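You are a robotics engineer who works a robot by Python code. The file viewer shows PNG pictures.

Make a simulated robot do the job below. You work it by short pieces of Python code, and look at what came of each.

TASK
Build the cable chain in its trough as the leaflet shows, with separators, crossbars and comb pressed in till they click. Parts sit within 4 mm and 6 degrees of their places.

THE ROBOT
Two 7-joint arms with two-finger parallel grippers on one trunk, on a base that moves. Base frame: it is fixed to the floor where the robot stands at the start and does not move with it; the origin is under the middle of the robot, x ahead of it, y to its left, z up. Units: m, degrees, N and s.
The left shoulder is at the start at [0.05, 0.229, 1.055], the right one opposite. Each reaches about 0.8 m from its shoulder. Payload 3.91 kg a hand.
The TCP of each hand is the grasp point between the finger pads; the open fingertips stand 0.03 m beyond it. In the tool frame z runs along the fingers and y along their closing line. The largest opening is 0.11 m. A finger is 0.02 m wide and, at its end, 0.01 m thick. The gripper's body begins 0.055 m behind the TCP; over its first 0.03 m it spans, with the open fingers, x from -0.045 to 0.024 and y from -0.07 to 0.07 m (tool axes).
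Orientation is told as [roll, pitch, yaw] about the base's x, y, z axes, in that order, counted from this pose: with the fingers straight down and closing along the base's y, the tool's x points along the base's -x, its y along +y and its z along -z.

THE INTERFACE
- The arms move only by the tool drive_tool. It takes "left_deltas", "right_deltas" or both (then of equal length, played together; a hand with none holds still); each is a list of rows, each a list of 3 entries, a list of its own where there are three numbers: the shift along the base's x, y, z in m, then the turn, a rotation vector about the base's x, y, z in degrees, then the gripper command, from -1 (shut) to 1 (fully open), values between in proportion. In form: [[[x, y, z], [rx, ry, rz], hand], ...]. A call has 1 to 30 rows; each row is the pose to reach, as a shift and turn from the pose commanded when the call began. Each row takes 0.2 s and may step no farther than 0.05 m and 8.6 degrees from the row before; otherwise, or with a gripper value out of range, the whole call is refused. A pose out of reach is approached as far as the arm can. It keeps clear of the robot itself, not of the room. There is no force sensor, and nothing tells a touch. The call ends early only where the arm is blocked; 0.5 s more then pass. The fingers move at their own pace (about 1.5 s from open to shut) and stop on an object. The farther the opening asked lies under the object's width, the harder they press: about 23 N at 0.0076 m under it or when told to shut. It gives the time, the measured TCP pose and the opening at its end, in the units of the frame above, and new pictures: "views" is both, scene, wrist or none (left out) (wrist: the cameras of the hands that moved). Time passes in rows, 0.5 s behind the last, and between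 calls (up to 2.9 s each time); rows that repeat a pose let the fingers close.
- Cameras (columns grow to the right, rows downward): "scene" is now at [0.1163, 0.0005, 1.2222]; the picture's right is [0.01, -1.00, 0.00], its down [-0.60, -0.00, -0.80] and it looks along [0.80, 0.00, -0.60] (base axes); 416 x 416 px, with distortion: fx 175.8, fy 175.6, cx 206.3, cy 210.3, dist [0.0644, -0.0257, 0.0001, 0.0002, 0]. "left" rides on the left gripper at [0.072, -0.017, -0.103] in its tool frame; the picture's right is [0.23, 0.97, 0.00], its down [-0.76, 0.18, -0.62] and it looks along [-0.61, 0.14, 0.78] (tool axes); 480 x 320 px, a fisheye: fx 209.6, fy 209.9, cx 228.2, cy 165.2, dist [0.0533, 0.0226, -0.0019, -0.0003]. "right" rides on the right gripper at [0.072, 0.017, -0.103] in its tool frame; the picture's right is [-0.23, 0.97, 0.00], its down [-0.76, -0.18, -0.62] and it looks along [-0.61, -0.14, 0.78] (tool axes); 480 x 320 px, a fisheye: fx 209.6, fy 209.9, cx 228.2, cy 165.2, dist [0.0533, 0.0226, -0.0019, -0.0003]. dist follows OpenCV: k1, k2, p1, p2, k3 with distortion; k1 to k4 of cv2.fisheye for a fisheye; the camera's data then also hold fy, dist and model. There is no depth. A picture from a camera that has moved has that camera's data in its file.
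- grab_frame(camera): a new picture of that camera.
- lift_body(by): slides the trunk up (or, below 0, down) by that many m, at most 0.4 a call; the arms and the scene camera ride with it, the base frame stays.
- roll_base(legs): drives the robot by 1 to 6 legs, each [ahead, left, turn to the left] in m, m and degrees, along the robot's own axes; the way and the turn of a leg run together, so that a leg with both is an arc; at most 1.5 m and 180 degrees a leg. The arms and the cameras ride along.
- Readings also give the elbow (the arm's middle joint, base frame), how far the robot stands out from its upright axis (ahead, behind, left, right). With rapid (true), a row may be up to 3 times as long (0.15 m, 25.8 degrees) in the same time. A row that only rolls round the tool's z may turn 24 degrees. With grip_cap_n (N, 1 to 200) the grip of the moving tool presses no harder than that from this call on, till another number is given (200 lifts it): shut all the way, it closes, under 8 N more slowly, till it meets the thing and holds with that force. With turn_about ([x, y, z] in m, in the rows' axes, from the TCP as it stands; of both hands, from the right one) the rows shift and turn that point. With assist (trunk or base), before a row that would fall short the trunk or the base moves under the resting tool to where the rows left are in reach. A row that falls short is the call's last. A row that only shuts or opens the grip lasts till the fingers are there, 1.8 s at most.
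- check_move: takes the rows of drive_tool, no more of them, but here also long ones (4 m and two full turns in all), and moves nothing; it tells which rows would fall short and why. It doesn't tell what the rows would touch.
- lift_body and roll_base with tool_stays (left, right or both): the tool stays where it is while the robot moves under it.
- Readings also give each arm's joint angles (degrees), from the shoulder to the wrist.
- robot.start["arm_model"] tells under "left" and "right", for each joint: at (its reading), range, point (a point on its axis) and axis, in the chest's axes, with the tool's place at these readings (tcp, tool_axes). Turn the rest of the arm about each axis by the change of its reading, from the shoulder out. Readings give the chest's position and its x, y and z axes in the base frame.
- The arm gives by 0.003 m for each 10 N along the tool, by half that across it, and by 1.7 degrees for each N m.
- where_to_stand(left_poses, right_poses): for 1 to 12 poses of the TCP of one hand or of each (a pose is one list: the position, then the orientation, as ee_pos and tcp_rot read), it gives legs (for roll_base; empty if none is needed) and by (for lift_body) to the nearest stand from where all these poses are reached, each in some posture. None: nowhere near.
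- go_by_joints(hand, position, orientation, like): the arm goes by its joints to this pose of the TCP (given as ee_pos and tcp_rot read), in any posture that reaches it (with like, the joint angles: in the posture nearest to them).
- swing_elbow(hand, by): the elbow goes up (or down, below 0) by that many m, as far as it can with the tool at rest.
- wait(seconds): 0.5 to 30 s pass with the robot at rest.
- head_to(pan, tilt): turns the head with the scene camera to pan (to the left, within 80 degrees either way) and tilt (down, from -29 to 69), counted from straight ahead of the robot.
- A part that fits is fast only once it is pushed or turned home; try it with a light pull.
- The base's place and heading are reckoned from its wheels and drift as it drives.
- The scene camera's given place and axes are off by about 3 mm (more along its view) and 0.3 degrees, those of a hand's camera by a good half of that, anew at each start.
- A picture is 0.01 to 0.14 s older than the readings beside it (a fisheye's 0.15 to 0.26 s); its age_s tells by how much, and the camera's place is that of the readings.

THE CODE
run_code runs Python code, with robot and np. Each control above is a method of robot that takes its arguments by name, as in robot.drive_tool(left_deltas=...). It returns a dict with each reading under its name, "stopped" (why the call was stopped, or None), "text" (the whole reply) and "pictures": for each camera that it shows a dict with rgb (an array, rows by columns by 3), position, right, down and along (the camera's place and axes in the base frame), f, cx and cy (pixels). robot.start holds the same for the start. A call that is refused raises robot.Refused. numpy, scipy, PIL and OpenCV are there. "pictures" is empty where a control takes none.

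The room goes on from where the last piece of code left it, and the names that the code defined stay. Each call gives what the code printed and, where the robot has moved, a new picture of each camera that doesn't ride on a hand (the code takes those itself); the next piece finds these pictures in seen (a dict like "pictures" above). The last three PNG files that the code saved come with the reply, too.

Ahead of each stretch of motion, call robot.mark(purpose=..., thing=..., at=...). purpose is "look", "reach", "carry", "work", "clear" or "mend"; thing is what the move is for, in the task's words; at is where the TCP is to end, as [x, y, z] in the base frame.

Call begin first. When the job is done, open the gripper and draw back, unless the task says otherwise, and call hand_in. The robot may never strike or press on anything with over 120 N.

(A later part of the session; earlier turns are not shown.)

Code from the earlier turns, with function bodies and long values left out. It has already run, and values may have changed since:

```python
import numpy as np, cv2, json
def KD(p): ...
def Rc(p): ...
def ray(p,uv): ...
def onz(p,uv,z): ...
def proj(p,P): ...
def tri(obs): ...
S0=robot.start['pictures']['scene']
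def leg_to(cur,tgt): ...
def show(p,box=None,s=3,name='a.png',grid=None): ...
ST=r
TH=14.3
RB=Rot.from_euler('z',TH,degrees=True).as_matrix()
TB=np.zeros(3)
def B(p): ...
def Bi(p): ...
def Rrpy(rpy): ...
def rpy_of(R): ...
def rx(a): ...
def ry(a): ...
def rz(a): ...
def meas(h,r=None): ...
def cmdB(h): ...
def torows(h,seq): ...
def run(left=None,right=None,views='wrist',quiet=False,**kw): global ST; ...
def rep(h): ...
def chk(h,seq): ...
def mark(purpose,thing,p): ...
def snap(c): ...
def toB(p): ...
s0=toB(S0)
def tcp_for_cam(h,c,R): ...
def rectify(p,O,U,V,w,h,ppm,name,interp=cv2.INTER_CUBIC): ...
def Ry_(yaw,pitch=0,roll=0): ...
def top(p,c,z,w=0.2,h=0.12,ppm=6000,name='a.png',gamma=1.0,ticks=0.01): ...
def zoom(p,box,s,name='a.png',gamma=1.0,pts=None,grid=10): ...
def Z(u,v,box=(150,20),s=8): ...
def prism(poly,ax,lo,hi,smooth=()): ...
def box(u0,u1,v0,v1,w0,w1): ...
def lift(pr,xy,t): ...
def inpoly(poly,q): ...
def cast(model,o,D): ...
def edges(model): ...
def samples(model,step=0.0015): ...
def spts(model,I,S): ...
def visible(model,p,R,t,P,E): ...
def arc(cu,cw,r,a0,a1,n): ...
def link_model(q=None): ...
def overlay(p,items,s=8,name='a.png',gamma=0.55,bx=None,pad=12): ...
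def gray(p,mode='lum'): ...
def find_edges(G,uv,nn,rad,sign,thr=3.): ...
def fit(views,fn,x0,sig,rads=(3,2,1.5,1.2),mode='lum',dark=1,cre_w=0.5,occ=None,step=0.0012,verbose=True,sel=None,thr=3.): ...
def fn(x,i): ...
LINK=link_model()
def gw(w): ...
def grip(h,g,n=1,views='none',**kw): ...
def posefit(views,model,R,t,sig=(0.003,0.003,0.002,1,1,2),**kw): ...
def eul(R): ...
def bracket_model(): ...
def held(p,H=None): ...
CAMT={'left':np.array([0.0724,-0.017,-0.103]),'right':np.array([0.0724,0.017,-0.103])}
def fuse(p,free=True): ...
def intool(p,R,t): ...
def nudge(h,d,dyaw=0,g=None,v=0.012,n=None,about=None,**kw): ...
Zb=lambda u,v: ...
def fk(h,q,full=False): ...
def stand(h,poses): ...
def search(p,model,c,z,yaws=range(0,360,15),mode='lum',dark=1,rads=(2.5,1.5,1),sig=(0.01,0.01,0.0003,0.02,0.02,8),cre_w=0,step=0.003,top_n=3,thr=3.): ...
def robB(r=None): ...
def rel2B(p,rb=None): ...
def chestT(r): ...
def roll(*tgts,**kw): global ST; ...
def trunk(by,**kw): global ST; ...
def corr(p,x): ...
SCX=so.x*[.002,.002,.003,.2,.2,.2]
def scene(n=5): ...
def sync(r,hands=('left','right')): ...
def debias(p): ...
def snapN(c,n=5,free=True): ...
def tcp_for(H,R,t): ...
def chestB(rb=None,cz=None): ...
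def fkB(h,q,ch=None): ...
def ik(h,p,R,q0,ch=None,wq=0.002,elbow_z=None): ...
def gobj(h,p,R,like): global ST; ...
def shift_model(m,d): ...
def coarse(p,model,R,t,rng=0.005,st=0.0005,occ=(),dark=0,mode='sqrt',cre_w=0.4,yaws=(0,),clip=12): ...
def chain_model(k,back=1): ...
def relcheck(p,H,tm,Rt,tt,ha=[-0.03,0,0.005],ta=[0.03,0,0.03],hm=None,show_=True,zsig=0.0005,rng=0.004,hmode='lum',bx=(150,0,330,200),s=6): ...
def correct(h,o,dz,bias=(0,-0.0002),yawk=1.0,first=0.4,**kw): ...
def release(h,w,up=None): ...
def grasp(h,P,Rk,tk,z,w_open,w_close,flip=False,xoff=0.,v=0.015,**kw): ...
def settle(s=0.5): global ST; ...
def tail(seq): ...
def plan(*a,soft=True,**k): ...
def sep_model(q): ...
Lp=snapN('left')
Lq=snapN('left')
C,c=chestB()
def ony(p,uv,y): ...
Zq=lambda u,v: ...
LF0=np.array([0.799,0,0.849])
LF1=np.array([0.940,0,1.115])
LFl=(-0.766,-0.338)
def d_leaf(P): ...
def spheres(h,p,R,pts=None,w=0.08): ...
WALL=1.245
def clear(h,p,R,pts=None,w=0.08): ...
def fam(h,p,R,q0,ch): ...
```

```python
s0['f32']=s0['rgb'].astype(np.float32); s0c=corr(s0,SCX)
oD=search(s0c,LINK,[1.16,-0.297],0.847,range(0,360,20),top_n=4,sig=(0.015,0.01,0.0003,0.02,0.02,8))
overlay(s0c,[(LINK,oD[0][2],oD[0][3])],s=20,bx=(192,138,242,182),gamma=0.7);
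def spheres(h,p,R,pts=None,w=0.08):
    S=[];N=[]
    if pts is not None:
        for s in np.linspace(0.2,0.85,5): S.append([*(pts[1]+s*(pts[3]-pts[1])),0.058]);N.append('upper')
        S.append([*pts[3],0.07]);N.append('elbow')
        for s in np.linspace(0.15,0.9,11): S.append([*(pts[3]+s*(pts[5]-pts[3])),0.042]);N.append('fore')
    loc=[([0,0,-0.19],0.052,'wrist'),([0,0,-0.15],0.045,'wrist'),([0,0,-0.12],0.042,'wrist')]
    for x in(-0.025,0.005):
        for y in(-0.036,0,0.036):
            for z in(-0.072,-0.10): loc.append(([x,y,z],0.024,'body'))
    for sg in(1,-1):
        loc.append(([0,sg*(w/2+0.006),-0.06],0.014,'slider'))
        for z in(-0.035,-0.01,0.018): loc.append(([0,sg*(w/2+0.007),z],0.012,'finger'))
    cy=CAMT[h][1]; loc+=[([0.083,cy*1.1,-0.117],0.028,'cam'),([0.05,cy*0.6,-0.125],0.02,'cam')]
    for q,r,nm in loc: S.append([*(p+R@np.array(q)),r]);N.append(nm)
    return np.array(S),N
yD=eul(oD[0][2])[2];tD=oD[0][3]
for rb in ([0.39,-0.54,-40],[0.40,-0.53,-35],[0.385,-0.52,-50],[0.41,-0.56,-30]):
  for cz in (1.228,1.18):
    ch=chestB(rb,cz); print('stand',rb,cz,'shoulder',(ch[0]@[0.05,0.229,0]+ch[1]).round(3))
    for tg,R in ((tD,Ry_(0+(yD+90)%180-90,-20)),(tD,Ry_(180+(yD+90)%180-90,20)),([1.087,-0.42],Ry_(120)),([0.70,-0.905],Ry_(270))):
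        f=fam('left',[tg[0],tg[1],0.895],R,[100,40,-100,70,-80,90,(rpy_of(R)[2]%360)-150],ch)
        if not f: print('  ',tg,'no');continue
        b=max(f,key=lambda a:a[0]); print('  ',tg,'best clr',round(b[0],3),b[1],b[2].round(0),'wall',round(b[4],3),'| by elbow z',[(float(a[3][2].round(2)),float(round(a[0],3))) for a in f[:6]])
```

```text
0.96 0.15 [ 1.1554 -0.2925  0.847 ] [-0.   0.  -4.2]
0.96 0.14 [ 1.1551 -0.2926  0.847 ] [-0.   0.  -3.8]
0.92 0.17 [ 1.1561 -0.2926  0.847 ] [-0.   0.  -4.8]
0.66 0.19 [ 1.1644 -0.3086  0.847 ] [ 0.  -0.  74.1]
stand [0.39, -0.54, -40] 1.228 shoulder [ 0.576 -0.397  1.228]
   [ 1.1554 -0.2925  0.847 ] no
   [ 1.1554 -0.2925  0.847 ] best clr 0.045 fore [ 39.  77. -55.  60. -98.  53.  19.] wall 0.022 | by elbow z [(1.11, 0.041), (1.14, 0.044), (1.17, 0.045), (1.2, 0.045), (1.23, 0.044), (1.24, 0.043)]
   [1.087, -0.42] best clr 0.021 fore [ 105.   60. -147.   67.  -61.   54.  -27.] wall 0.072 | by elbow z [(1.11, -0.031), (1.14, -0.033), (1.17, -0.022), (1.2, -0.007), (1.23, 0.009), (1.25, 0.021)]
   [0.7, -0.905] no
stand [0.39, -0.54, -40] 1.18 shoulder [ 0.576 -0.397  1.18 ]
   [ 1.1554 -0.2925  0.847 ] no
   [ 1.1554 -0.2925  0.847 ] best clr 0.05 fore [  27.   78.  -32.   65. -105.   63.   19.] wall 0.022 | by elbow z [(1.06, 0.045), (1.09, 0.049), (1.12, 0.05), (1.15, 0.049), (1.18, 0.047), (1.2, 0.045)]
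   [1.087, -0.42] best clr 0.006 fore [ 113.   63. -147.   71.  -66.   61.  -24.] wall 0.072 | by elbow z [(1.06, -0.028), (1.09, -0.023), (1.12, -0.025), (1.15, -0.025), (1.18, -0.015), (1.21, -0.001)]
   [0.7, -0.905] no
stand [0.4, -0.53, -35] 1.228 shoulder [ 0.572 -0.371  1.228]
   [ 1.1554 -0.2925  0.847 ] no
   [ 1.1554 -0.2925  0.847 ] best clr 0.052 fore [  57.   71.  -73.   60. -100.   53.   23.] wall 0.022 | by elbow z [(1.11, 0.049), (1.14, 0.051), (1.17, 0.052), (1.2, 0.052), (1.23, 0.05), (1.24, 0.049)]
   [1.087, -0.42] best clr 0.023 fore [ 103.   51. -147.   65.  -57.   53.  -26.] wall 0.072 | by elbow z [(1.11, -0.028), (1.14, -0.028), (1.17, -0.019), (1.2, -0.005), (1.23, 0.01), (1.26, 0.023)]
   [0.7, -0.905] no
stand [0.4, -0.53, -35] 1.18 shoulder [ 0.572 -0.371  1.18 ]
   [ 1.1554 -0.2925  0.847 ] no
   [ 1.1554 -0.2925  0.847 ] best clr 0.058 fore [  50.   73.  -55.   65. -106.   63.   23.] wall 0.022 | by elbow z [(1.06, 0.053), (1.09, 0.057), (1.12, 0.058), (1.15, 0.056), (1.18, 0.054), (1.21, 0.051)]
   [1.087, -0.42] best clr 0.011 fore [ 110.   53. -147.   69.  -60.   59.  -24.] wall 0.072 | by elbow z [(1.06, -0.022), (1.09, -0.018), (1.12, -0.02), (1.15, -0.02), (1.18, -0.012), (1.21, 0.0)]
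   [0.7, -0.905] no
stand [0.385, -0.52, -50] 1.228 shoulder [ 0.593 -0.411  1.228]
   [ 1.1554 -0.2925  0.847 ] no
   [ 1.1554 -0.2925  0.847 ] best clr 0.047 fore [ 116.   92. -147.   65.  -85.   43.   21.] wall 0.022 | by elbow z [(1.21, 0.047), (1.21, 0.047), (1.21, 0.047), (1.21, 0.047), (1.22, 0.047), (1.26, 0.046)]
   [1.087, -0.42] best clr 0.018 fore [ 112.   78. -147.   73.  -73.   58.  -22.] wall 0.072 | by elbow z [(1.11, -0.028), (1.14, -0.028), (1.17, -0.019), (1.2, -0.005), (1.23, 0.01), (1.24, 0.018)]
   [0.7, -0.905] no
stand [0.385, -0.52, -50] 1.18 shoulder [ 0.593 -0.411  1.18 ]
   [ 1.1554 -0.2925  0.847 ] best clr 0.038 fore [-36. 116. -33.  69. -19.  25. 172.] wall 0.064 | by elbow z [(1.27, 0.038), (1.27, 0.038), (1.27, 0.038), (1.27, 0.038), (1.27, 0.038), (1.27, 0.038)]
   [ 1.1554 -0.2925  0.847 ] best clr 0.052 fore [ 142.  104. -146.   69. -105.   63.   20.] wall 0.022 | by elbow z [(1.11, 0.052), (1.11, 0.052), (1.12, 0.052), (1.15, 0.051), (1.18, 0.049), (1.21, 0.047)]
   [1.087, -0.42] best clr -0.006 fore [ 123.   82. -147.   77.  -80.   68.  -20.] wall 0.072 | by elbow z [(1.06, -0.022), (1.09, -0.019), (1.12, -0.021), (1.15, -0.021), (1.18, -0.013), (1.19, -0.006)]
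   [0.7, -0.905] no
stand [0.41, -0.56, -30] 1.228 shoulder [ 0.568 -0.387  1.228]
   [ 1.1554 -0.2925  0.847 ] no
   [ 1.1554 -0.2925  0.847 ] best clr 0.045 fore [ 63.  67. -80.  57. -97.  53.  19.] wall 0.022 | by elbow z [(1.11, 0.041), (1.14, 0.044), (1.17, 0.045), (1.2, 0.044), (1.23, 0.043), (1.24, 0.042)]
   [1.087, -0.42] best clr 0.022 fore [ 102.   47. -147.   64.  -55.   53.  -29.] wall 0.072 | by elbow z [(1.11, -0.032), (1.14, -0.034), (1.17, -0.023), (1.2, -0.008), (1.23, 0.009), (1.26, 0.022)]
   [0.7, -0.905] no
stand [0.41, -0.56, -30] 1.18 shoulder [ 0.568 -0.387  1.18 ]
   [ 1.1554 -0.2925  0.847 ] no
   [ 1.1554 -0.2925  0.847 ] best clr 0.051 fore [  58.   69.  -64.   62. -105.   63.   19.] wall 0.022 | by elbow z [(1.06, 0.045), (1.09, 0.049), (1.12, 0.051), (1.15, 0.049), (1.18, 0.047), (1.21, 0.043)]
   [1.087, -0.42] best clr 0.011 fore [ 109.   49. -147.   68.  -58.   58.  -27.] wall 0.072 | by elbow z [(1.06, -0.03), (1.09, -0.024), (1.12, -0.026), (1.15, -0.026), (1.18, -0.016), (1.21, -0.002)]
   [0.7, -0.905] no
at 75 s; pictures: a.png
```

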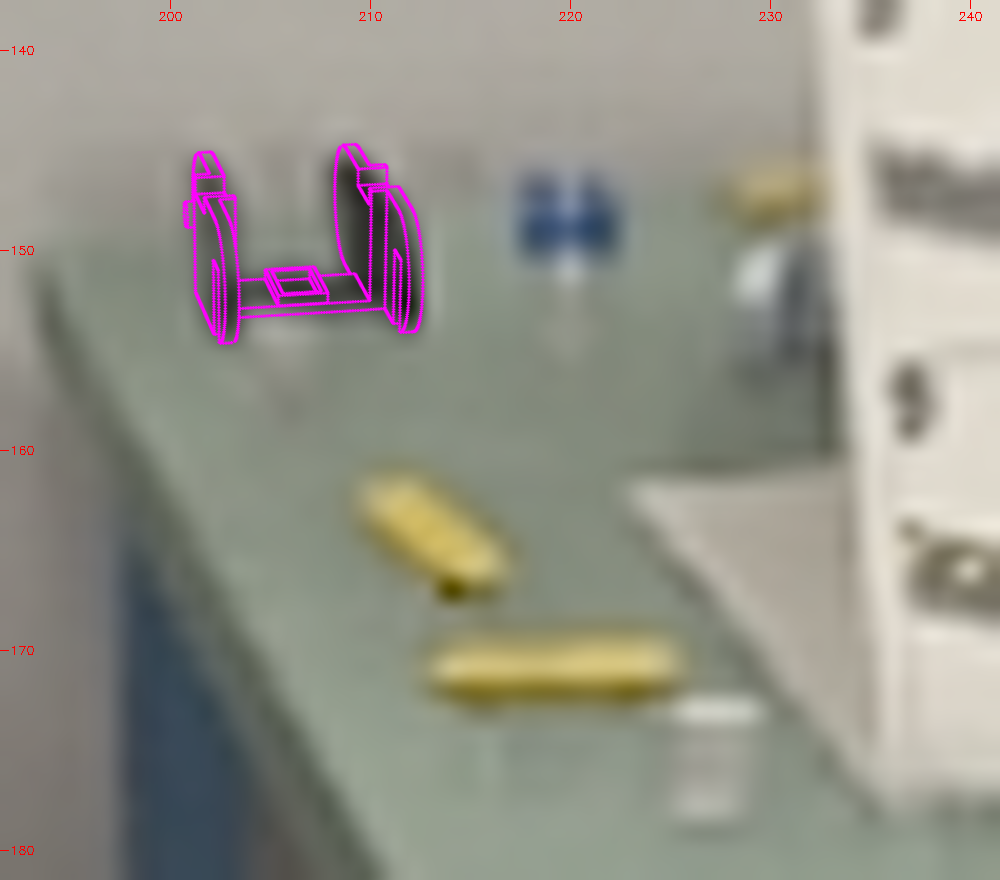

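```python
print('wall foot',onz(s0c,[[192,241],[260,228.7]],0),'leg',onz(s0c,[[221,309],[201.5,244]],0))
for rb,cz in (([0.385,-0.52,-48],1.2),([0.385,-0.52,-48],1.15),([0.40,-0.53,-35],1.2),([0.40,-0.53,-35],1.15)):
    ch=chestB(rb,cz); print('stand',rb,cz,'shoulder',(ch[0]@[0.05,0.229,0]+ch[1]).round(3))
    for tilt in (0,10,20):
      for tg,R in ((tD,Ry_(-4,-tilt)),([0.70,-0.905],Ry_(-90,-tilt))):
        f=fam('left',[tg[0],tg[1],0.895],R,[90,50,-80,60,-90,80,-160],ch)
        print('  ',tilt,np.round(tg[:2],2),[(float(a[3][2].round(2)),float(round(a[0],3)),int(a[2][6])) for a in f[:7]], f[len(f)//3][2].round(0) if f else '')
```

```text
wall foot [[ 1.244  -0.1794  0.    ]
 [ 1.2446 -0.872   0.    ]] leg [[ 0.6133 -0.257   0.    ]
 [ 1.1866 -0.2569  0.    ]]
stand [0.385, -0.52, -48] 1.2 shoulder [ 0.589 -0.404  1.2  ]
   0 [ 1.16 -0.29] [] 
   0 [ 0.7 -0.9] [(1.08, 0.051, -160), (1.11, 0.055, -158), (1.14, 0.065, -156), (1.17, 0.08, -156), (1.2, 0.101, -157), (1.23, 0.13, -159), (1.26, 0.136, -165)] [  92.    1. -116.   69.  -78.   67. -157.]
   10 [ 1.16 -0.29] [(1.08, 0.034, -171), (1.11, 0.041, -168), (1.14, 0.042, -166), (1.17, 0.044, -166), (1.2, 0.044, -167), (1.21, 0.045, -168), (1.21, 0.045, -168)] [ 105.   83. -136.   55.  -72.   56. -168.]
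   10 [ 0.7 -0.9] [(1.08, 0.029, -155), (1.11, 0.035, -152), (1.14, 0.045, -150), (1.17, 0.06, -149), (1.2, 0.08, -149), (1.23, 0.108, -150), (1.26, 0.137, -153)] [  92.    7. -115.   79.  -89.   58. -149.]
   20 [ 1.16 -0.29] [(1.19, 0.05, -157), (1.19, 0.05, -157), (1.19, 0.049, -157), (1.19, 0.049, -157), (1.19, 0.049, -157), (1.23, 0.047, -160), (1.26, 0.044, -169)] [  62.   91.  -89.   67.  -86.   47. -158.]
   20 [ 0.7 -0.9] [(1.08, 0.013, -150), (1.11, 0.019, -147), (1.14, 0.03, -144), (1.17, 0.045, -141), (1.2, 0.066, -139), (1.23, 0.095, -138), (1.26, 0.127, -137)] [  92.   12. -116.   88. -101.   49. -140.]
stand [0.385, -0.52, -48] 1.15 shoulder [ 0.589 -0.404  1.15 ]
   0 [ 1.16 -0.29] [(1.12, 0.029, -171), (1.12, 0.029, -171), (1.13, 0.028, -171)] [  61.   80.  -66.   44.  -90.   83. -172.]
   0 [ 0.7 -0.9] [(1.03, 0.031, -161), (1.06, 0.031, -158), (1.09, 0.038, -156), (1.12, 0.049, -155), (1.15, 0.065, -155), (1.18, 0.087, -156), (1.21, 0.115, -159)] [  91.    5. -104.   72.  -85.   77. -156.]
   10 [ 1.16 -0.29] [(1.04, 0.036, -171), (1.06, 0.044, -168), (1.09, 0.048, -166), (1.12, 0.048, -165), (1.14, 0.046, -165), (1.15, 0.046, -165), (1.15, 0.046, -165)] [  86.   88. -101.   59.  -85.   68. -165.]
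   10 [ 0.7 -0.9] [(1.03, 0.008, -156), (1.06, 0.011, -153), (1.09, 0.018, -151), (1.12, 0.03, -150), (1.15, 0.046, -149), (1.18, 0.066, -149), (1.21, 0.093, -150)] [  91.   11. -104.   82.  -92.   68. -149.]
   20 [ 1.16 -0.29] [(1.1, 0.056, -159), (1.1, 0.056, -159), (1.1, 0.056, -159), (1.12, 0.055, -158), (1.15, 0.053, -157), (1.18, 0.049, -158), (1.21, 0.045, -160)] [  80.   95.  -96.   71.  -91.   56. -158.]
   20 [ 0.7 -0.9] [(1.03, -0.009, -152), (1.06, -0.005, -148), (1.09, 0.003, -146), (1.12, 0.015, -143), (1.15, 0.031, -142), (1.18, 0.052, -140), (1.21, 0.079, -140)] [  91.   16. -105.   91. -102.   59. -142.]
stand [0.4, -0.53, -35] 1.2 shoulder [ 0.572 -0.371  1.2  ]
   0 [ 1.16 -0.29] [] 
   0 [ 0.7 -0.9] [(1.08, 0.091, -169), (1.11, 0.093, -166), (1.14, 0.102, -165), (1.17, 0.118, -165), (1.2, 0.136, -167), (1.23, 0.136, -171), (1.23, 0.136, -171)] [  92.  -19. -121.   54.  -69.   66. -167.]
   10 [ 1.16 -0.29] [(1.08, 0.036, -170), (1.11, 0.044, -167), (1.14, 0.046, -165), (1.17, 0.046, -165), (1.2, 0.046, -167), (1.22, 0.045, -170), (1.22, 0.045, -170)] [  95.   64. -129.   51.  -67.   55. -168.]
   10 [ 0.7 -0.9] [(1.08, 0.062, -163), (1.11, 0.066, -160), (1.14, 0.076, -158), (1.17, 0.091, -157), (1.2, 0.112, -158), (1.23, 0.137, -160), (1.26, 0.137, -167)] [  92.  -11. -117.   67.  -81.   57. -158.]
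   20 [ 1.16 -0.29] [(1.08, 0.051, -162), (1.11, 0.055, -159), (1.14, 0.055, -157), (1.17, 0.054, -155), (1.2, 0.052, -156), (1.22, 0.05, -158), (1.22, 0.05, -158)] [  96.   71. -126.   63.  -82.   45. -156.]
   20 [ 0.7 -0.9] [(1.08, 0.041, -157), (1.11, 0.046, -154), (1.14, 0.057, -151), (1.17, 0.072, -149), (1.2, 0.093, -148), (1.23, 0.121, -148), (1.26, 0.127, -151)] [  92.   -5. -116.   77.  -93.   47. -148.]
stand [0.4, -0.53, -35] 1.15 shoulder [ 0.572 -0.371  1.15 ]
   0 [ 1.16 -0.29] [] 
   0 [ 0.7 -0.9] [(1.03, 0.073, -171), (1.06, 0.069, -167), (1.09, 0.074, -164), (1.12, 0.085, -163), (1.15, 0.102, -164), (1.18, 0.125, -166), (1.21, 0.136, -170)] [  91.  -14. -106.   58.  -80.   77. -164.]
   10 [ 1.16 -0.29] [(1.03, 0.037, -171), (1.06, 0.047, -167), (1.09, 0.052, -164), (1.12, 0.051, -163), (1.15, 0.049, -164), (1.18, 0.046, -166), (1.19, 0.044, -167)] [  93.   69. -111.   55.  -81.   67. -164.]
   10 [ 0.7 -0.9] [(1.03, 0.042, -164), (1.06, 0.042, -160), (1.09, 0.048, -158), (1.12, 0.06, -157), (1.15, 0.076, -157), (1.18, 0.098, -157), (1.21, 0.127, -160)] [  91.   -7. -105.   70.  -88.   67. -157.]
   20 [ 1.16 -0.29] [(1.03, 0.054, -164), (1.06, 0.059, -160), (1.09, 0.061, -157), (1.12, 0.059, -156), (1.15, 0.057, -155), (1.18, 0.053, -156), (1.19, 0.052, -156)] [  94.   76. -111.   67.  -91.   56. -155.]
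   20 [ 0.7 -0.9] [(1.03, 0.019, -158), (1.06, 0.022, -155), (1.09, 0.03, -152), (1.12, 0.042, -150), (1.15, 0.058, -149), (1.18, 0.079, -149), (1.21, 0.107, -150)] [  91.   -1. -105.   80.  -97.   57. -150.]
at 75 s; pictures: none, as the robot has not moved
```

```python
mark('reach','link 4',[1.155,-0.2925,0.895])
trunk(-0.022)
r=roll([0.40,-0.535,-35])
print(r['text'])
sc5=scene(); zoom(sc5,(0,100,416,416),3,'a.png',0.8,grid=20);
```

```text
stopped None t 75.4 chest z 1.2392 1.2231 [-0.44, 0.063]
resync left [-0.0029  0.0056 -0.0015]
resync right [-0.0002  0.0045 -0.0011]
stopped None t 79.7 robot [  0.4029  -0.5302 -35.5   ] chest z 1.2223 out [0.368, 0.295, 0.581, 0.569]
time: 79.7
left_ee_pos: [0.8614, -0.2641, 1.1944]
left_tcp_rot: [0.2, -0.1, 148.7]
left_gripper_width: 0.1085
left_joint angles: [106.3, 71.0, -67.4, 134.4, -57.5, 111.8, 60.8]
left_elbow: [0.8568, 0.0091, 1.2639]
right_ee_pos: [0.6863, -0.7318, 1.1645]
right_tcp_rot: [0.1, -0.2, -156.1]
right_gripper_width: 0.08
right_joint angles: [143.7, 66.7, -114.7, 137.7, -58.0, 93.0, 22.3]
right_elbow: [0.4701, -0.937, 1.3297]
trunk travel left (down, up): [-0.443, 0.06]
robot x, y, heading: [0.5214, -0.4143, -21.2]
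stands out: [0.368, 0.295, 0.581, 0.569]
chest position: [0.5188, -0.4127, 1.2223]
chest axes: [[0.9334, -0.3589, 0.0002], [0.3589, 0.9334, -0.0005], [0.0, 0.0005, 1.0]]
head pan, tilt: [0.3, 37.0]
cut short: leg 1
at 80 s; pictures: scene, a.png
```

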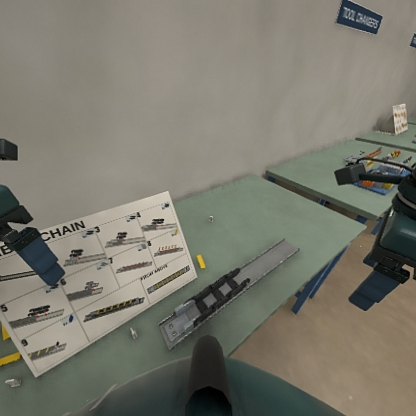

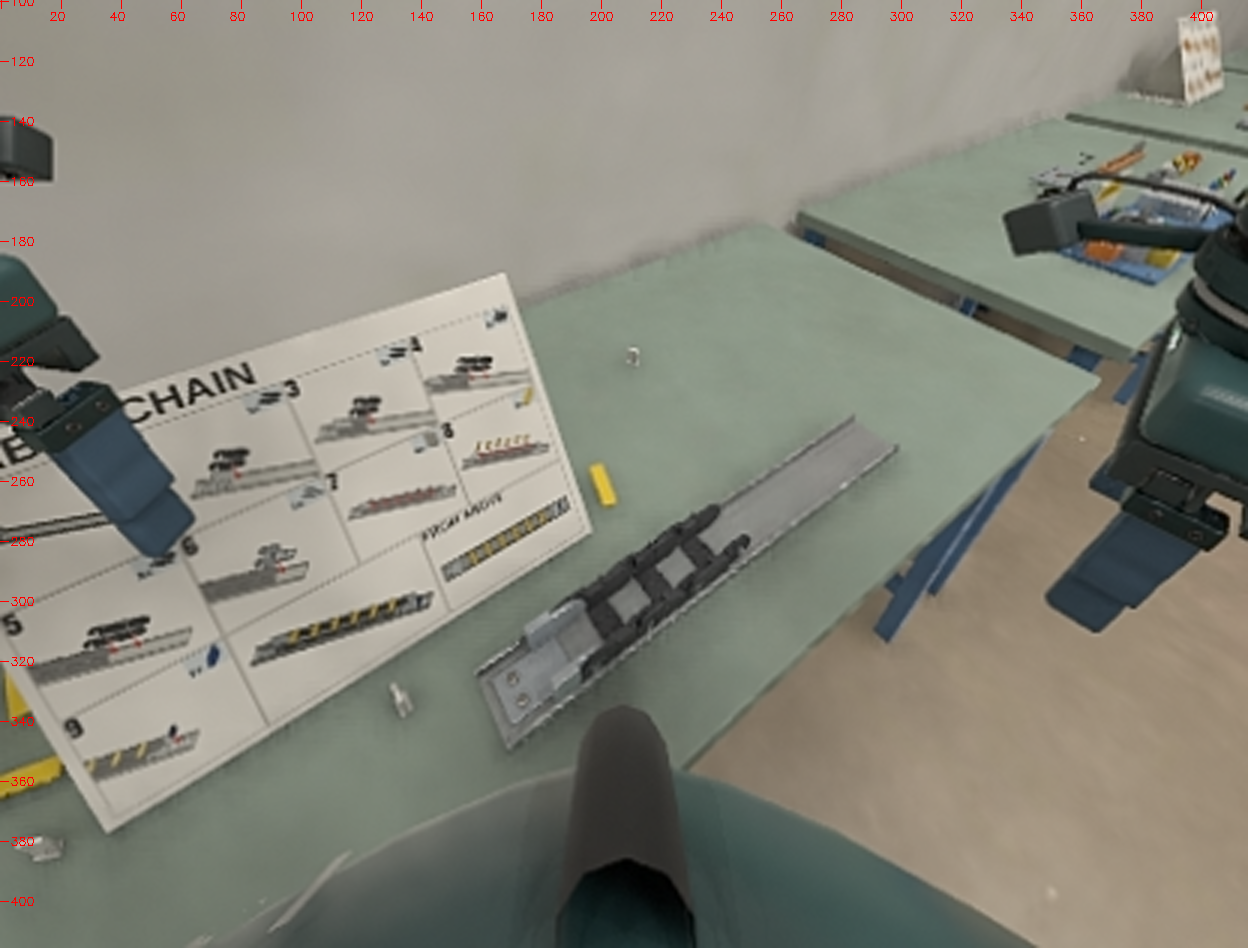

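```python
settle(); print(robB(), meas('left'), meas('right')); sync(ST)
def register(sc,k,apply=True,show_=True):
    """put the bench frame back on the chain; link 1 is at (0.7012,-0.7262)"""
    global RB,TB,TH
    M=shift_model(chain_model(k,k),[(k-1)*0.060,0,0]); t0=np.array([0.7012,-0.7262,0.8515])
    R,t=coarse(sc,M,rz(-90),t0,0.016,0.002,yaws=(-1.5,0,1.5),dark=0)
    R,t=posefit(sc,M,R,t,sig=(0.004,0.004,0.0005,0.05,0.05,1),dark=0,cre_w=0.4,rads=(1.5,1,0.8),step=0.002)
    print('chain at',t,eul(R))
    if show_: overlay(sc,[(M,R,t)],s=None,gamma=0.7)
    return R,t
sc5=scene(); Rr,tr=register(sc5,3)
print(onz(sc5,[[169.5,349],[158.6,323.5],[283.5,238.5],[298.7,248.3]],0.861))
```

```text
[  0.4027  -0.5305 -35.5   ] (array([ 0.7691, -0.469 ,  1.1944]), array([[ 0.6997, -0.7145, -0.0025],
       [-0.7145, -0.6997,  0.    ],
       [-0.0017,  0.0017, -1.    ]])) (array([ 0.4844, -0.8792,  1.1643]), array([[ 0.986 ,  0.1668, -0.0032],
       [ 0.1668, -0.986 , -0.0023],
       [-0.0035,  0.0017, -1.    ]]))
fit (used, of, median px, good share) [(1585, 2071, 0.26, 0.73)]
chain at [ 0.6988 -0.727   0.8507] [ -0.0029   0.0137 -89.7958]
[[ 0.6632 -0.6095  0.861 ]
 [ 0.7289 -0.6092  0.861 ]
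 [ 0.7284 -1.1437  0.861 ]
 [ 0.6649 -1.1467  0.861 ]]
at 80 s; pictures: scene, a.png
```

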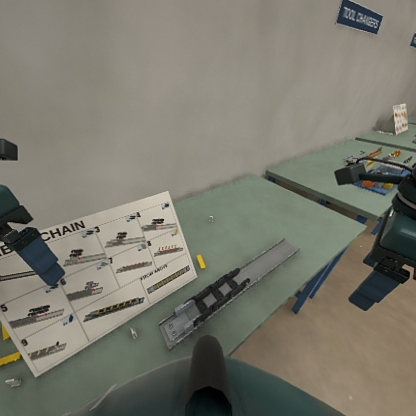

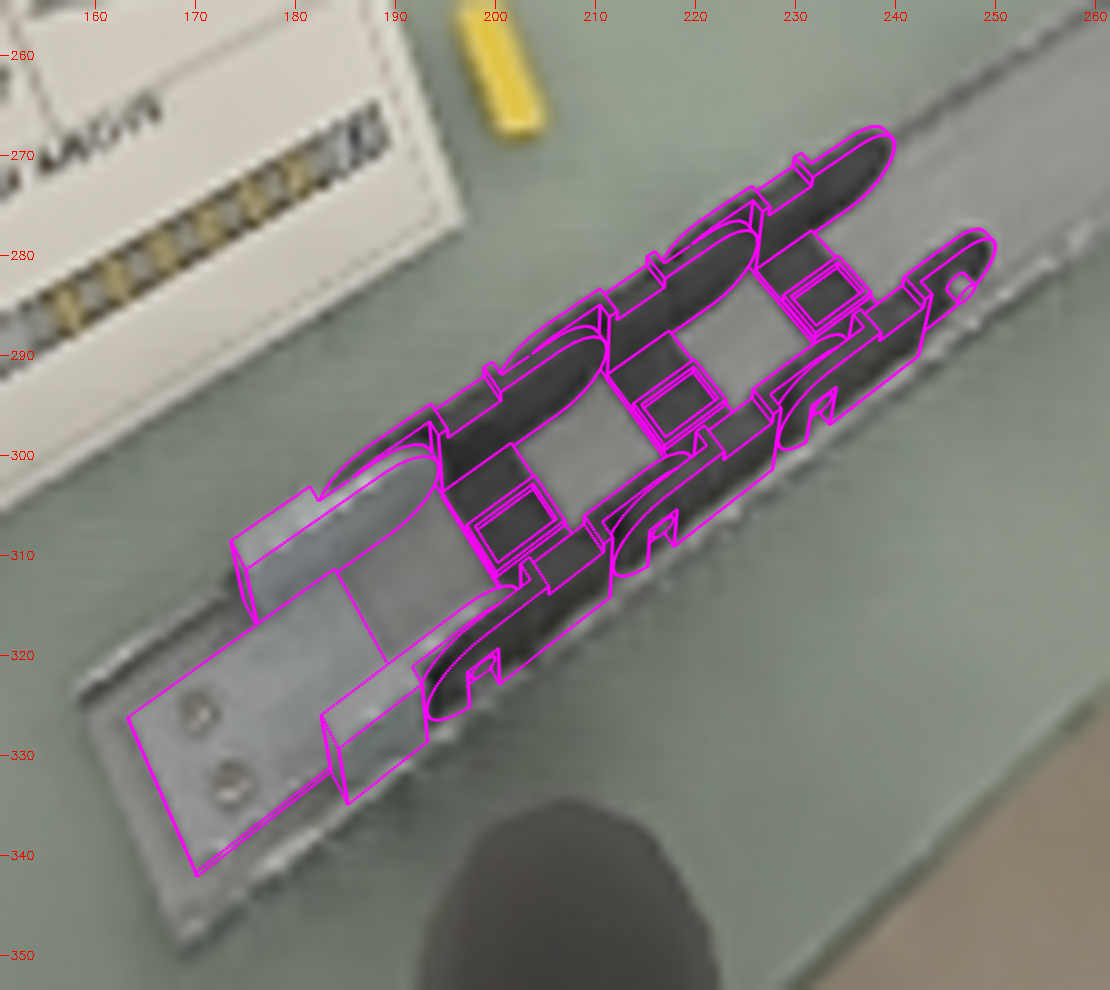

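```python
def simulate(h,seq,q=None,ch=None,verbose=True):
    q=np.array(ST[h+'_joint angles'] if q is None else q,float); out=[]
    for p,R,g in seq:
        q,e=ik(h,p,R,q,ch); a,Ra,pts,_=fkB(h,q,ch); c=clear(h,a,Ra,pts,(g+1)*0.055); out.append((q,e,pts[3],c))
    i=int(np.argmin([o[3][0] for o in out]));j=int(np.argmin([o[3][2] for o in out]))
    if verbose: print('sim: rows',len(seq),'max ik err',round(max(o[1] for o in out),2),'| leaflet clr',round(out[i][3][0],3),out[i][3][1],'row',i,'| wall',round(out[j][3][2],3),out[j][3][3],'| end q',out[-1][0].round(0),'elbow',out[-1][2].round(3))
    return out
def nowclear(h):
    a,Ra,pts,_=fkB(h,ST[h+'_joint angles']); c=clear(h,a,Ra,pts,ST[h+'_gripper_width']); print('clear now',round(c[0],3),c[1],'wall',round(c[2],3),c[3]); return c
seq=plan('left',[([1.04,-0.41,1.185],Ry_(20),gw(0.105))],w=8.2)
simulate('left',seq); c=chk('left',seq)
if 'every row' in c['text']:
    mark('look','parts behind the leaflet',[1.04,-0.41,1.185])
    run(left=seq,views='none'); nowclear('left')
    V1=snapN('left',8); zoom(V1,(0,0,480,240),3,'b.png',0.8,grid=20)
    top(V1,[1.04,-0.58],0.855,0.8,0.44,1800,gamma=0.8,ticks=0.025);
```

```text
sim: rows 17 max ik err 0.0 | leaflet clr 0.039 finger row 11 | wall 0.145 body | end q [ 101.   69.  -77.   81.  -89.  114. -111.] elbow [ 0.844 -0.218  1.253]
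every row is in reach
left t 83.8 pos [ 1.0409 -0.4108  1.1858] rpy [ 0.3  0.2 19.8] err mm [ 0.9 -0.8  0.8] rot err [ 0.2  0.3 -0.2] w 0.1054 q [99.9, 67.4, -75.2, 79.8, -90.3, 114.7, -111.9] elb [ 0.844 -0.221  1.253]
clear now 0.084 finger wall 0.142 body
at 84 s; pictures: scene, b.png, a.png
```

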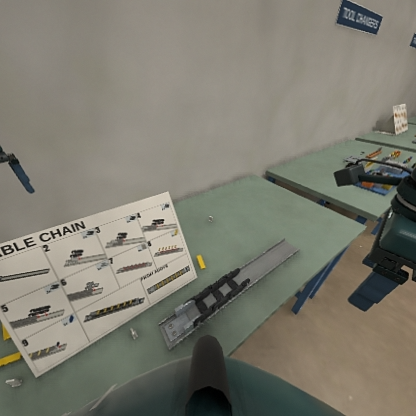

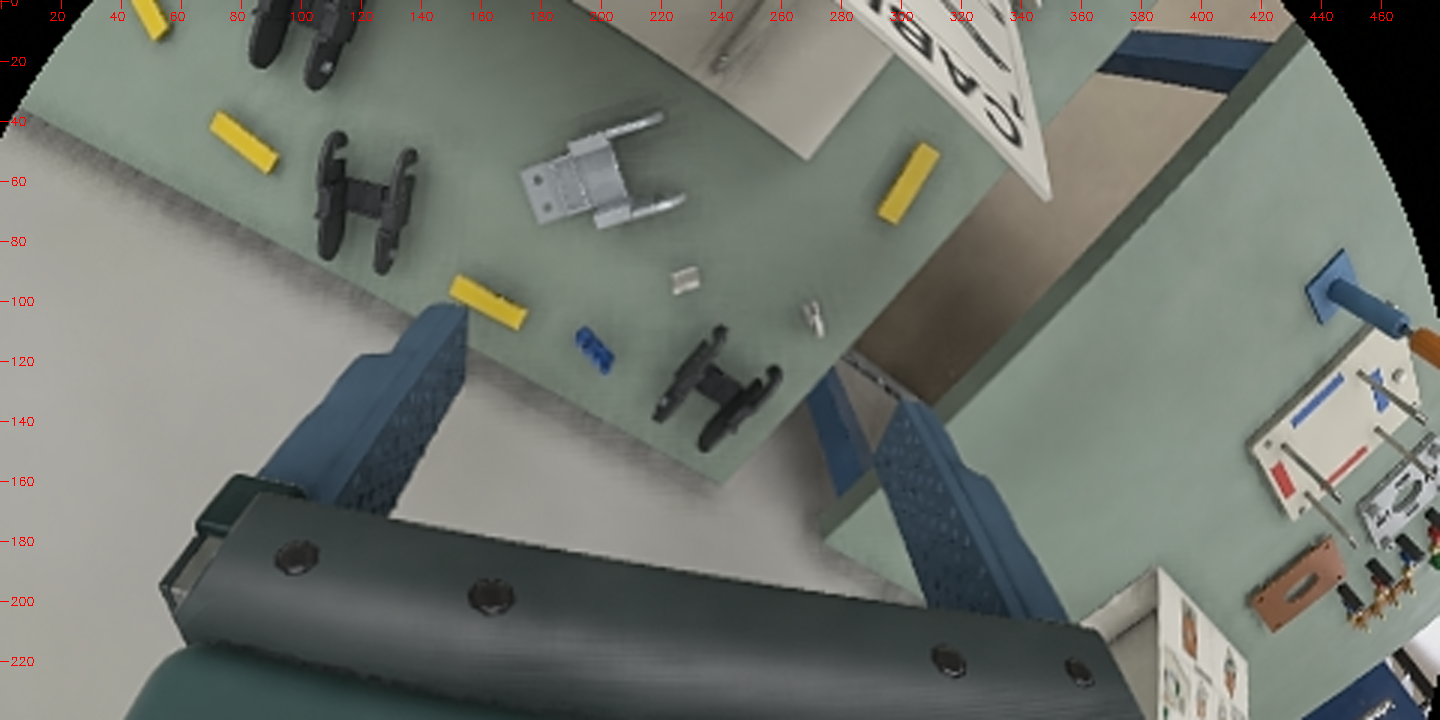

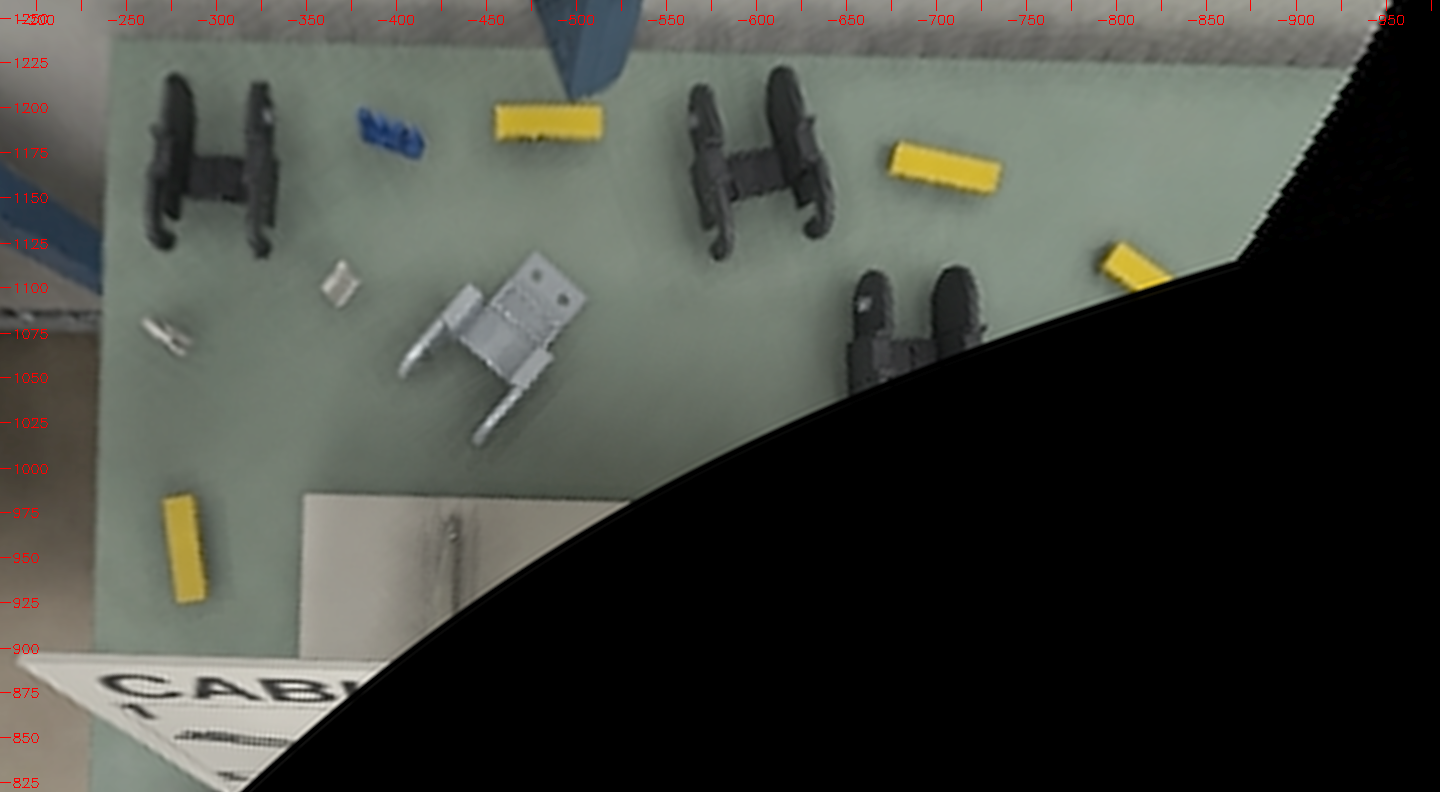

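```python
oD=search(V1,LINK,[1.158,-0.298],0.847,[-4,176],sig=(0.01,0.01,0.001,0.02,0.02,4),rads=(3,2,1.2,1))
oF=search(V1,LINK,[1.16,-0.60],0.847,[12,192],sig=(0.01,0.01,0.001,0.02,0.02,4),rads=(3,2,1.2,1))
oE=search(V1,LINK,[1.06,-0.685],0.847,[-5,5,180],sig=(0.01,0.01,0.001,0.02,0.02,4),rads=(3,2,1.2,1))
tD=oD[0][3];yD=eul(oD[0][2])[2]
Rg=Ry_(yD,-15); hv=np.array([tD[0]-0.005,tD[1],0.928])
seq=plan('left',[([1.11,-0.33,1.12],Ry_(5,-10),gw(0.095)),([1.14,-0.298,1.0],Rg,gw(0.09)),(hv,Rg,gw(0.09))])
s=simulate('left',seq); print([round(o[3][0],3) for o in s]); c=chk('left',seq)
```

```text
0.96 0.18 [ 1.1632 -0.3033  0.8462] [-0.   0.  -4.8]
0.42 0.2 [ 1.1636 -0.2989  0.8469] [ -0.   -0.  175.4]
0.99 0.16 [ 1.165  -0.5962  0.8464] [ 0.  0. 13.]
0.44 0.18 [ 1.1663 -0.6006  0.8469] [  -0.    -0.  -167.5]
0.98 0.15 [ 1.0599 -0.6834  0.8467] [0. 0. 3.]
0.98 0.14 [ 1.0599 -0.6835  0.8468] [ 0.  -0.   3.3]
0.36 0.2 [ 1.0605 -0.6875  0.847 ] [  -0.    -0.  -178.7]
sim: rows 11 max ik err 0.0 | leaflet clr 0.053 fore row 10 | wall 0.054 body | end q [  72.   71.  -87.   59.  -93.   61. -160.] elbow [ 0.835 -0.204  1.189]
[np.float64(0.085), np.float64(0.104), np.float64(0.111), np.float64(0.091), np.float64(0.07), np.float64(0.055), np.float64(0.059), np.float64(0.073), np.float64(0.058), np.float64(0.054), np.float64(0.053)]
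every row is in reach
at 84 s; pictures: scene
```

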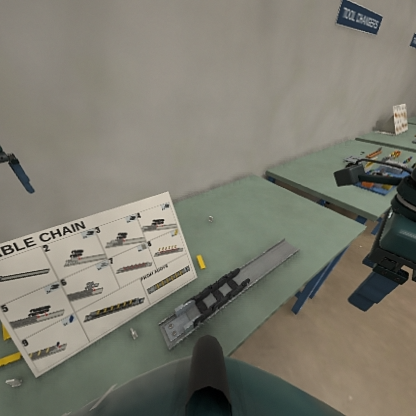

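```python
mark('reach','link 4',[tD[0]-0.005,tD[1],0.895])
run(left=seq,views='none'); nowclear('left')
P1=snapN('left')
Rk,tk=coarse(P1,LINK,rz(yD),np.array([tD[0],tD[1],0.847]),0.006,0.001,dark=1)
Rk,tk=posefit(P1,LINK,Rk,tk,sig=(0.004,0.004,0.002,0.3,0.3,2),rads=(2,1.2,1),cre_w=0.3);print(tk,eul(Rk))
overlay(P1,[(LINK,Rk,tk)],s=6); zoom(P1,(0,0,480,320),2.5,'b.png',0.8,grid=20); PD=P1
```

```text
left t 86.2 pos [ 1.1581 -0.3029  0.9292] rpy [  0.1 -14.9  -4.6] err mm [-0.2  0.4  1.2] rot err [0.1 0.1 0.2] w 0.0903 q [72.4, 70.3, -87.2, 58.1, -93.1, 61.3, -159.9] elb [ 0.835 -0.205  1.186]
clear now 0.051 fore wall 0.051 body
fit (used, of, median px, good share) [(822, 962, 0.24, 0.75)]
[ 1.1597 -0.3005  0.8463] [-0.5613  0.0448 -3.5324]
at 86 s; pictures: scene, a.png, b.png
```

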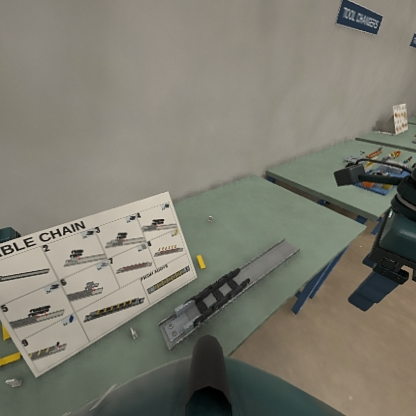

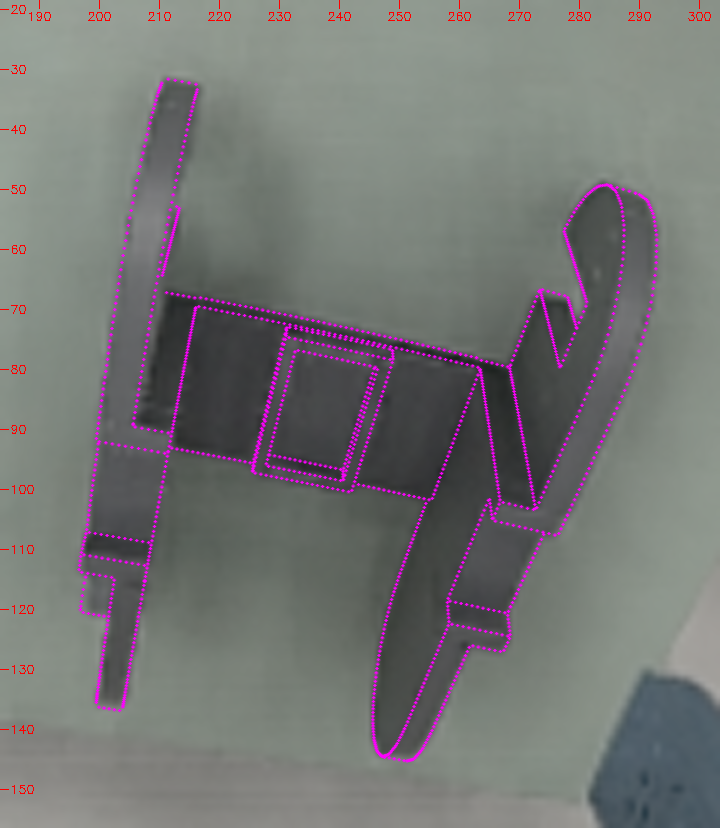

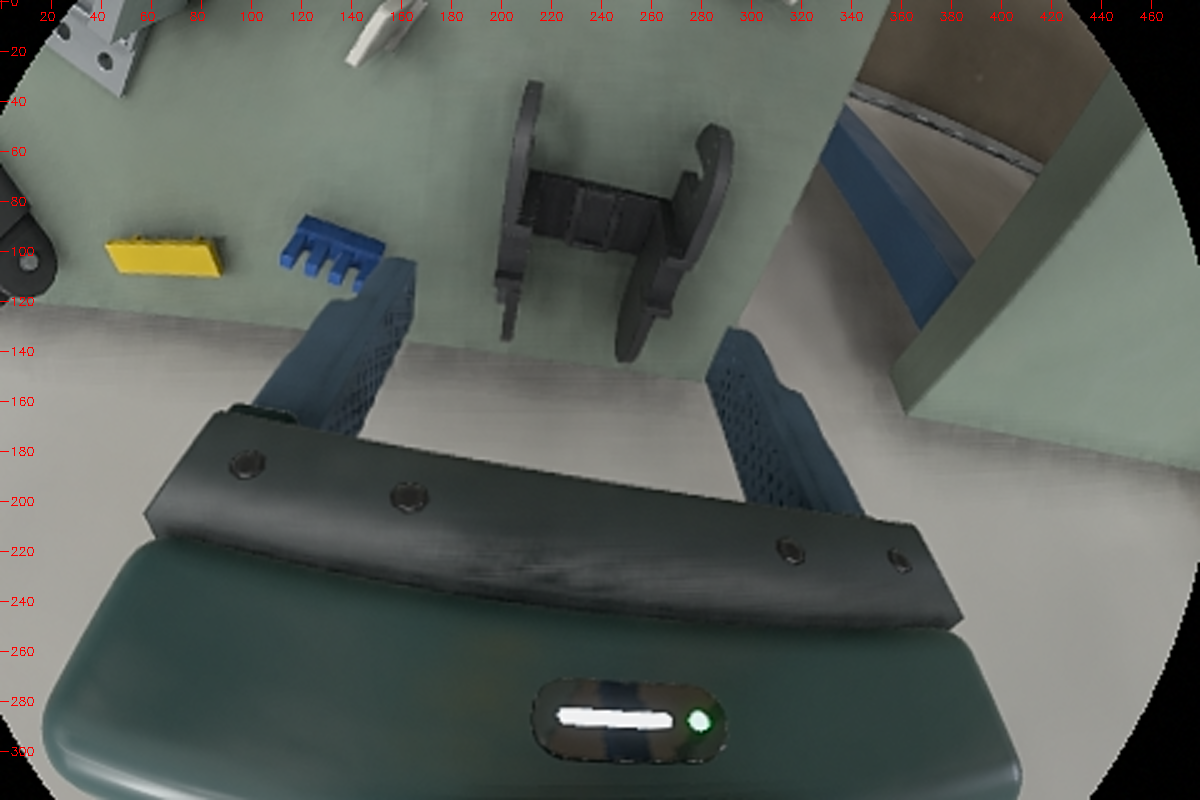

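```python
grasp('left',P1,Rk,tk,0.8955,0.075,0.045,xoff=-0.0062); nowclear('left')
P2=snapN('left')
R2,t2=posefit(P2,LINK,Rk,tk,sig=(0.003,0.003,0.002,0.3,0.5,1),cre_w=0.3);HL=intool(P2,R2,t2);print(t2,eul(R2),HL[1],eul(HL[0]))
def held_clear(seq,H,dims=(0.048,0.03,0.035)):
    cs=np.array([[a*dims[0],b*dims[1],c*dims[2]] for a in(-1,0,1) for b in(-1,0,1) for c in(0,1)]); best=9
    for (p0,Ra,_),(p1,R1,_) in zip(seq[:-1],seq[1:]):
        for s in(0,0.33,0.67):
            P=(cs@H[0].T+H[1])@Ra.T+p0+s*(p1-p0); best=min(best,d_leaf(P).min())
    return round(best,3)
CHo=np.array([0.6995,-0.7268,0.8515])
def place_pose(H,k,dz,yaw=-89.8,tilt=None):
    """TCP pose that holds the part level over place k"""
    Rt=rz(yaw)@H[0].T; r=rpy_of(Rt); Rt=Ry_(r[2],r[1] if tilt is None else -tilt)
    return CHo+[0,-0.060*(k-1),dz]-Rt@H[1],Rt
tp,Rp=place_pose(HL,4,0.041); print(tp,rpy_of(Rp))
p,R=cmdB('left')
seq=plan('left',[(p+[-0.005,0,0.06],R,None),([1.09,-0.35,1.14],Ry_(-14,-15),None),([1.0,-0.46,1.20],Ry_(-30,-15),None),([0.87,-0.64,1.195],Ry_(-55,-15),None),(tp+[0.012,0.02,0.06],Ry_(-87,-15),None),(tp,Rp,None)],v=0.045,rnd=0.03)
s=simulate('left',seq); print('held clr',held_clear(seq,HL)); c=chk('left',seq)
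```

```text
left t 88.1 pos [ 1.1533 -0.2991  0.8957] rpy [  0.2 -14.7  -3.7] err mm [-0.2  0.3  0.5] rot err [ 0.2  0.3 -0. ] w 0.0579 q [68.2, 69.2, -87.7, 56.7, -92.0, 56.8, -159.3] elb [ 0.836 -0.209  1.18 ]
clear now 0.044 fore wall 0.056 body
fit (used, of, median px, good share) [(871, 1036, 0.31, 0.67)]
[ 1.1591 -0.3007  0.8473] [-0.6371  0.0337 -3.7554] [ 0.0065 -0.0006  0.0479] [ 179.149   -14.7591 -179.9347]
[ 0.7001 -0.9009  0.9405] [  0.     -14.7585 -89.9567]
sim: rows 26 max ik err 0.0 | leaflet clr 0.042 cam row 3 | wall 0.061 body | end q [  77.   -2.  -92.   76. -109.   72. -155.] elbow [ 0.804 -0.572  1.153]
held clr 0.026
every row is in reach
at 88 s; pictures: scene
```

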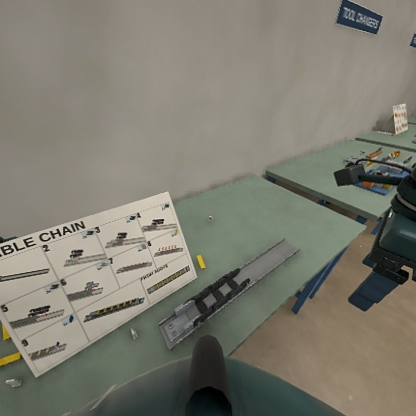

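```python
mark('carry','link 4',tp-[0,0,0.041])
run(left=seq,views='none'); nowclear('left')
P3=snapN('left')
o=relcheck(P3,HL,chain_model(3),rz(-89.8),CHo+[0,-0.12,0],zsig=0.002,bx=(150,0,330,200),rng=0.005)
```

```text
left t 93.5 pos [ 0.7009 -0.8994  0.9413] rpy [ -0.1 -14.8 -89.8] err mm [0.8 1.5 0.8] rot err [-0.   0.1  0.1] w 0.0575 q [77.9, -1.8, -92.7, 75.9, -107.5, 71.3, -154.7] elb [ 0.802 -0.57   1.155]
clear now 0.064 elbow wall 0.37 elbow
held [ 0.7001 -0.9058  0.8925] [ -1.01  -0.06 -89.96] [(923, 1036, 0.27, 0.75)] in tool [ 6.4 -0.7 47.8] 
target [ 0.6969 -0.8457  0.8516] [  0.    -0.   -89.95] [(632, 804, 0.32, 0.62)] 
 held-target at joint mm [ 3.23 -0.04 15.88] bottoms dz 40.9
at 94 s; pictures: scene, a.png
```

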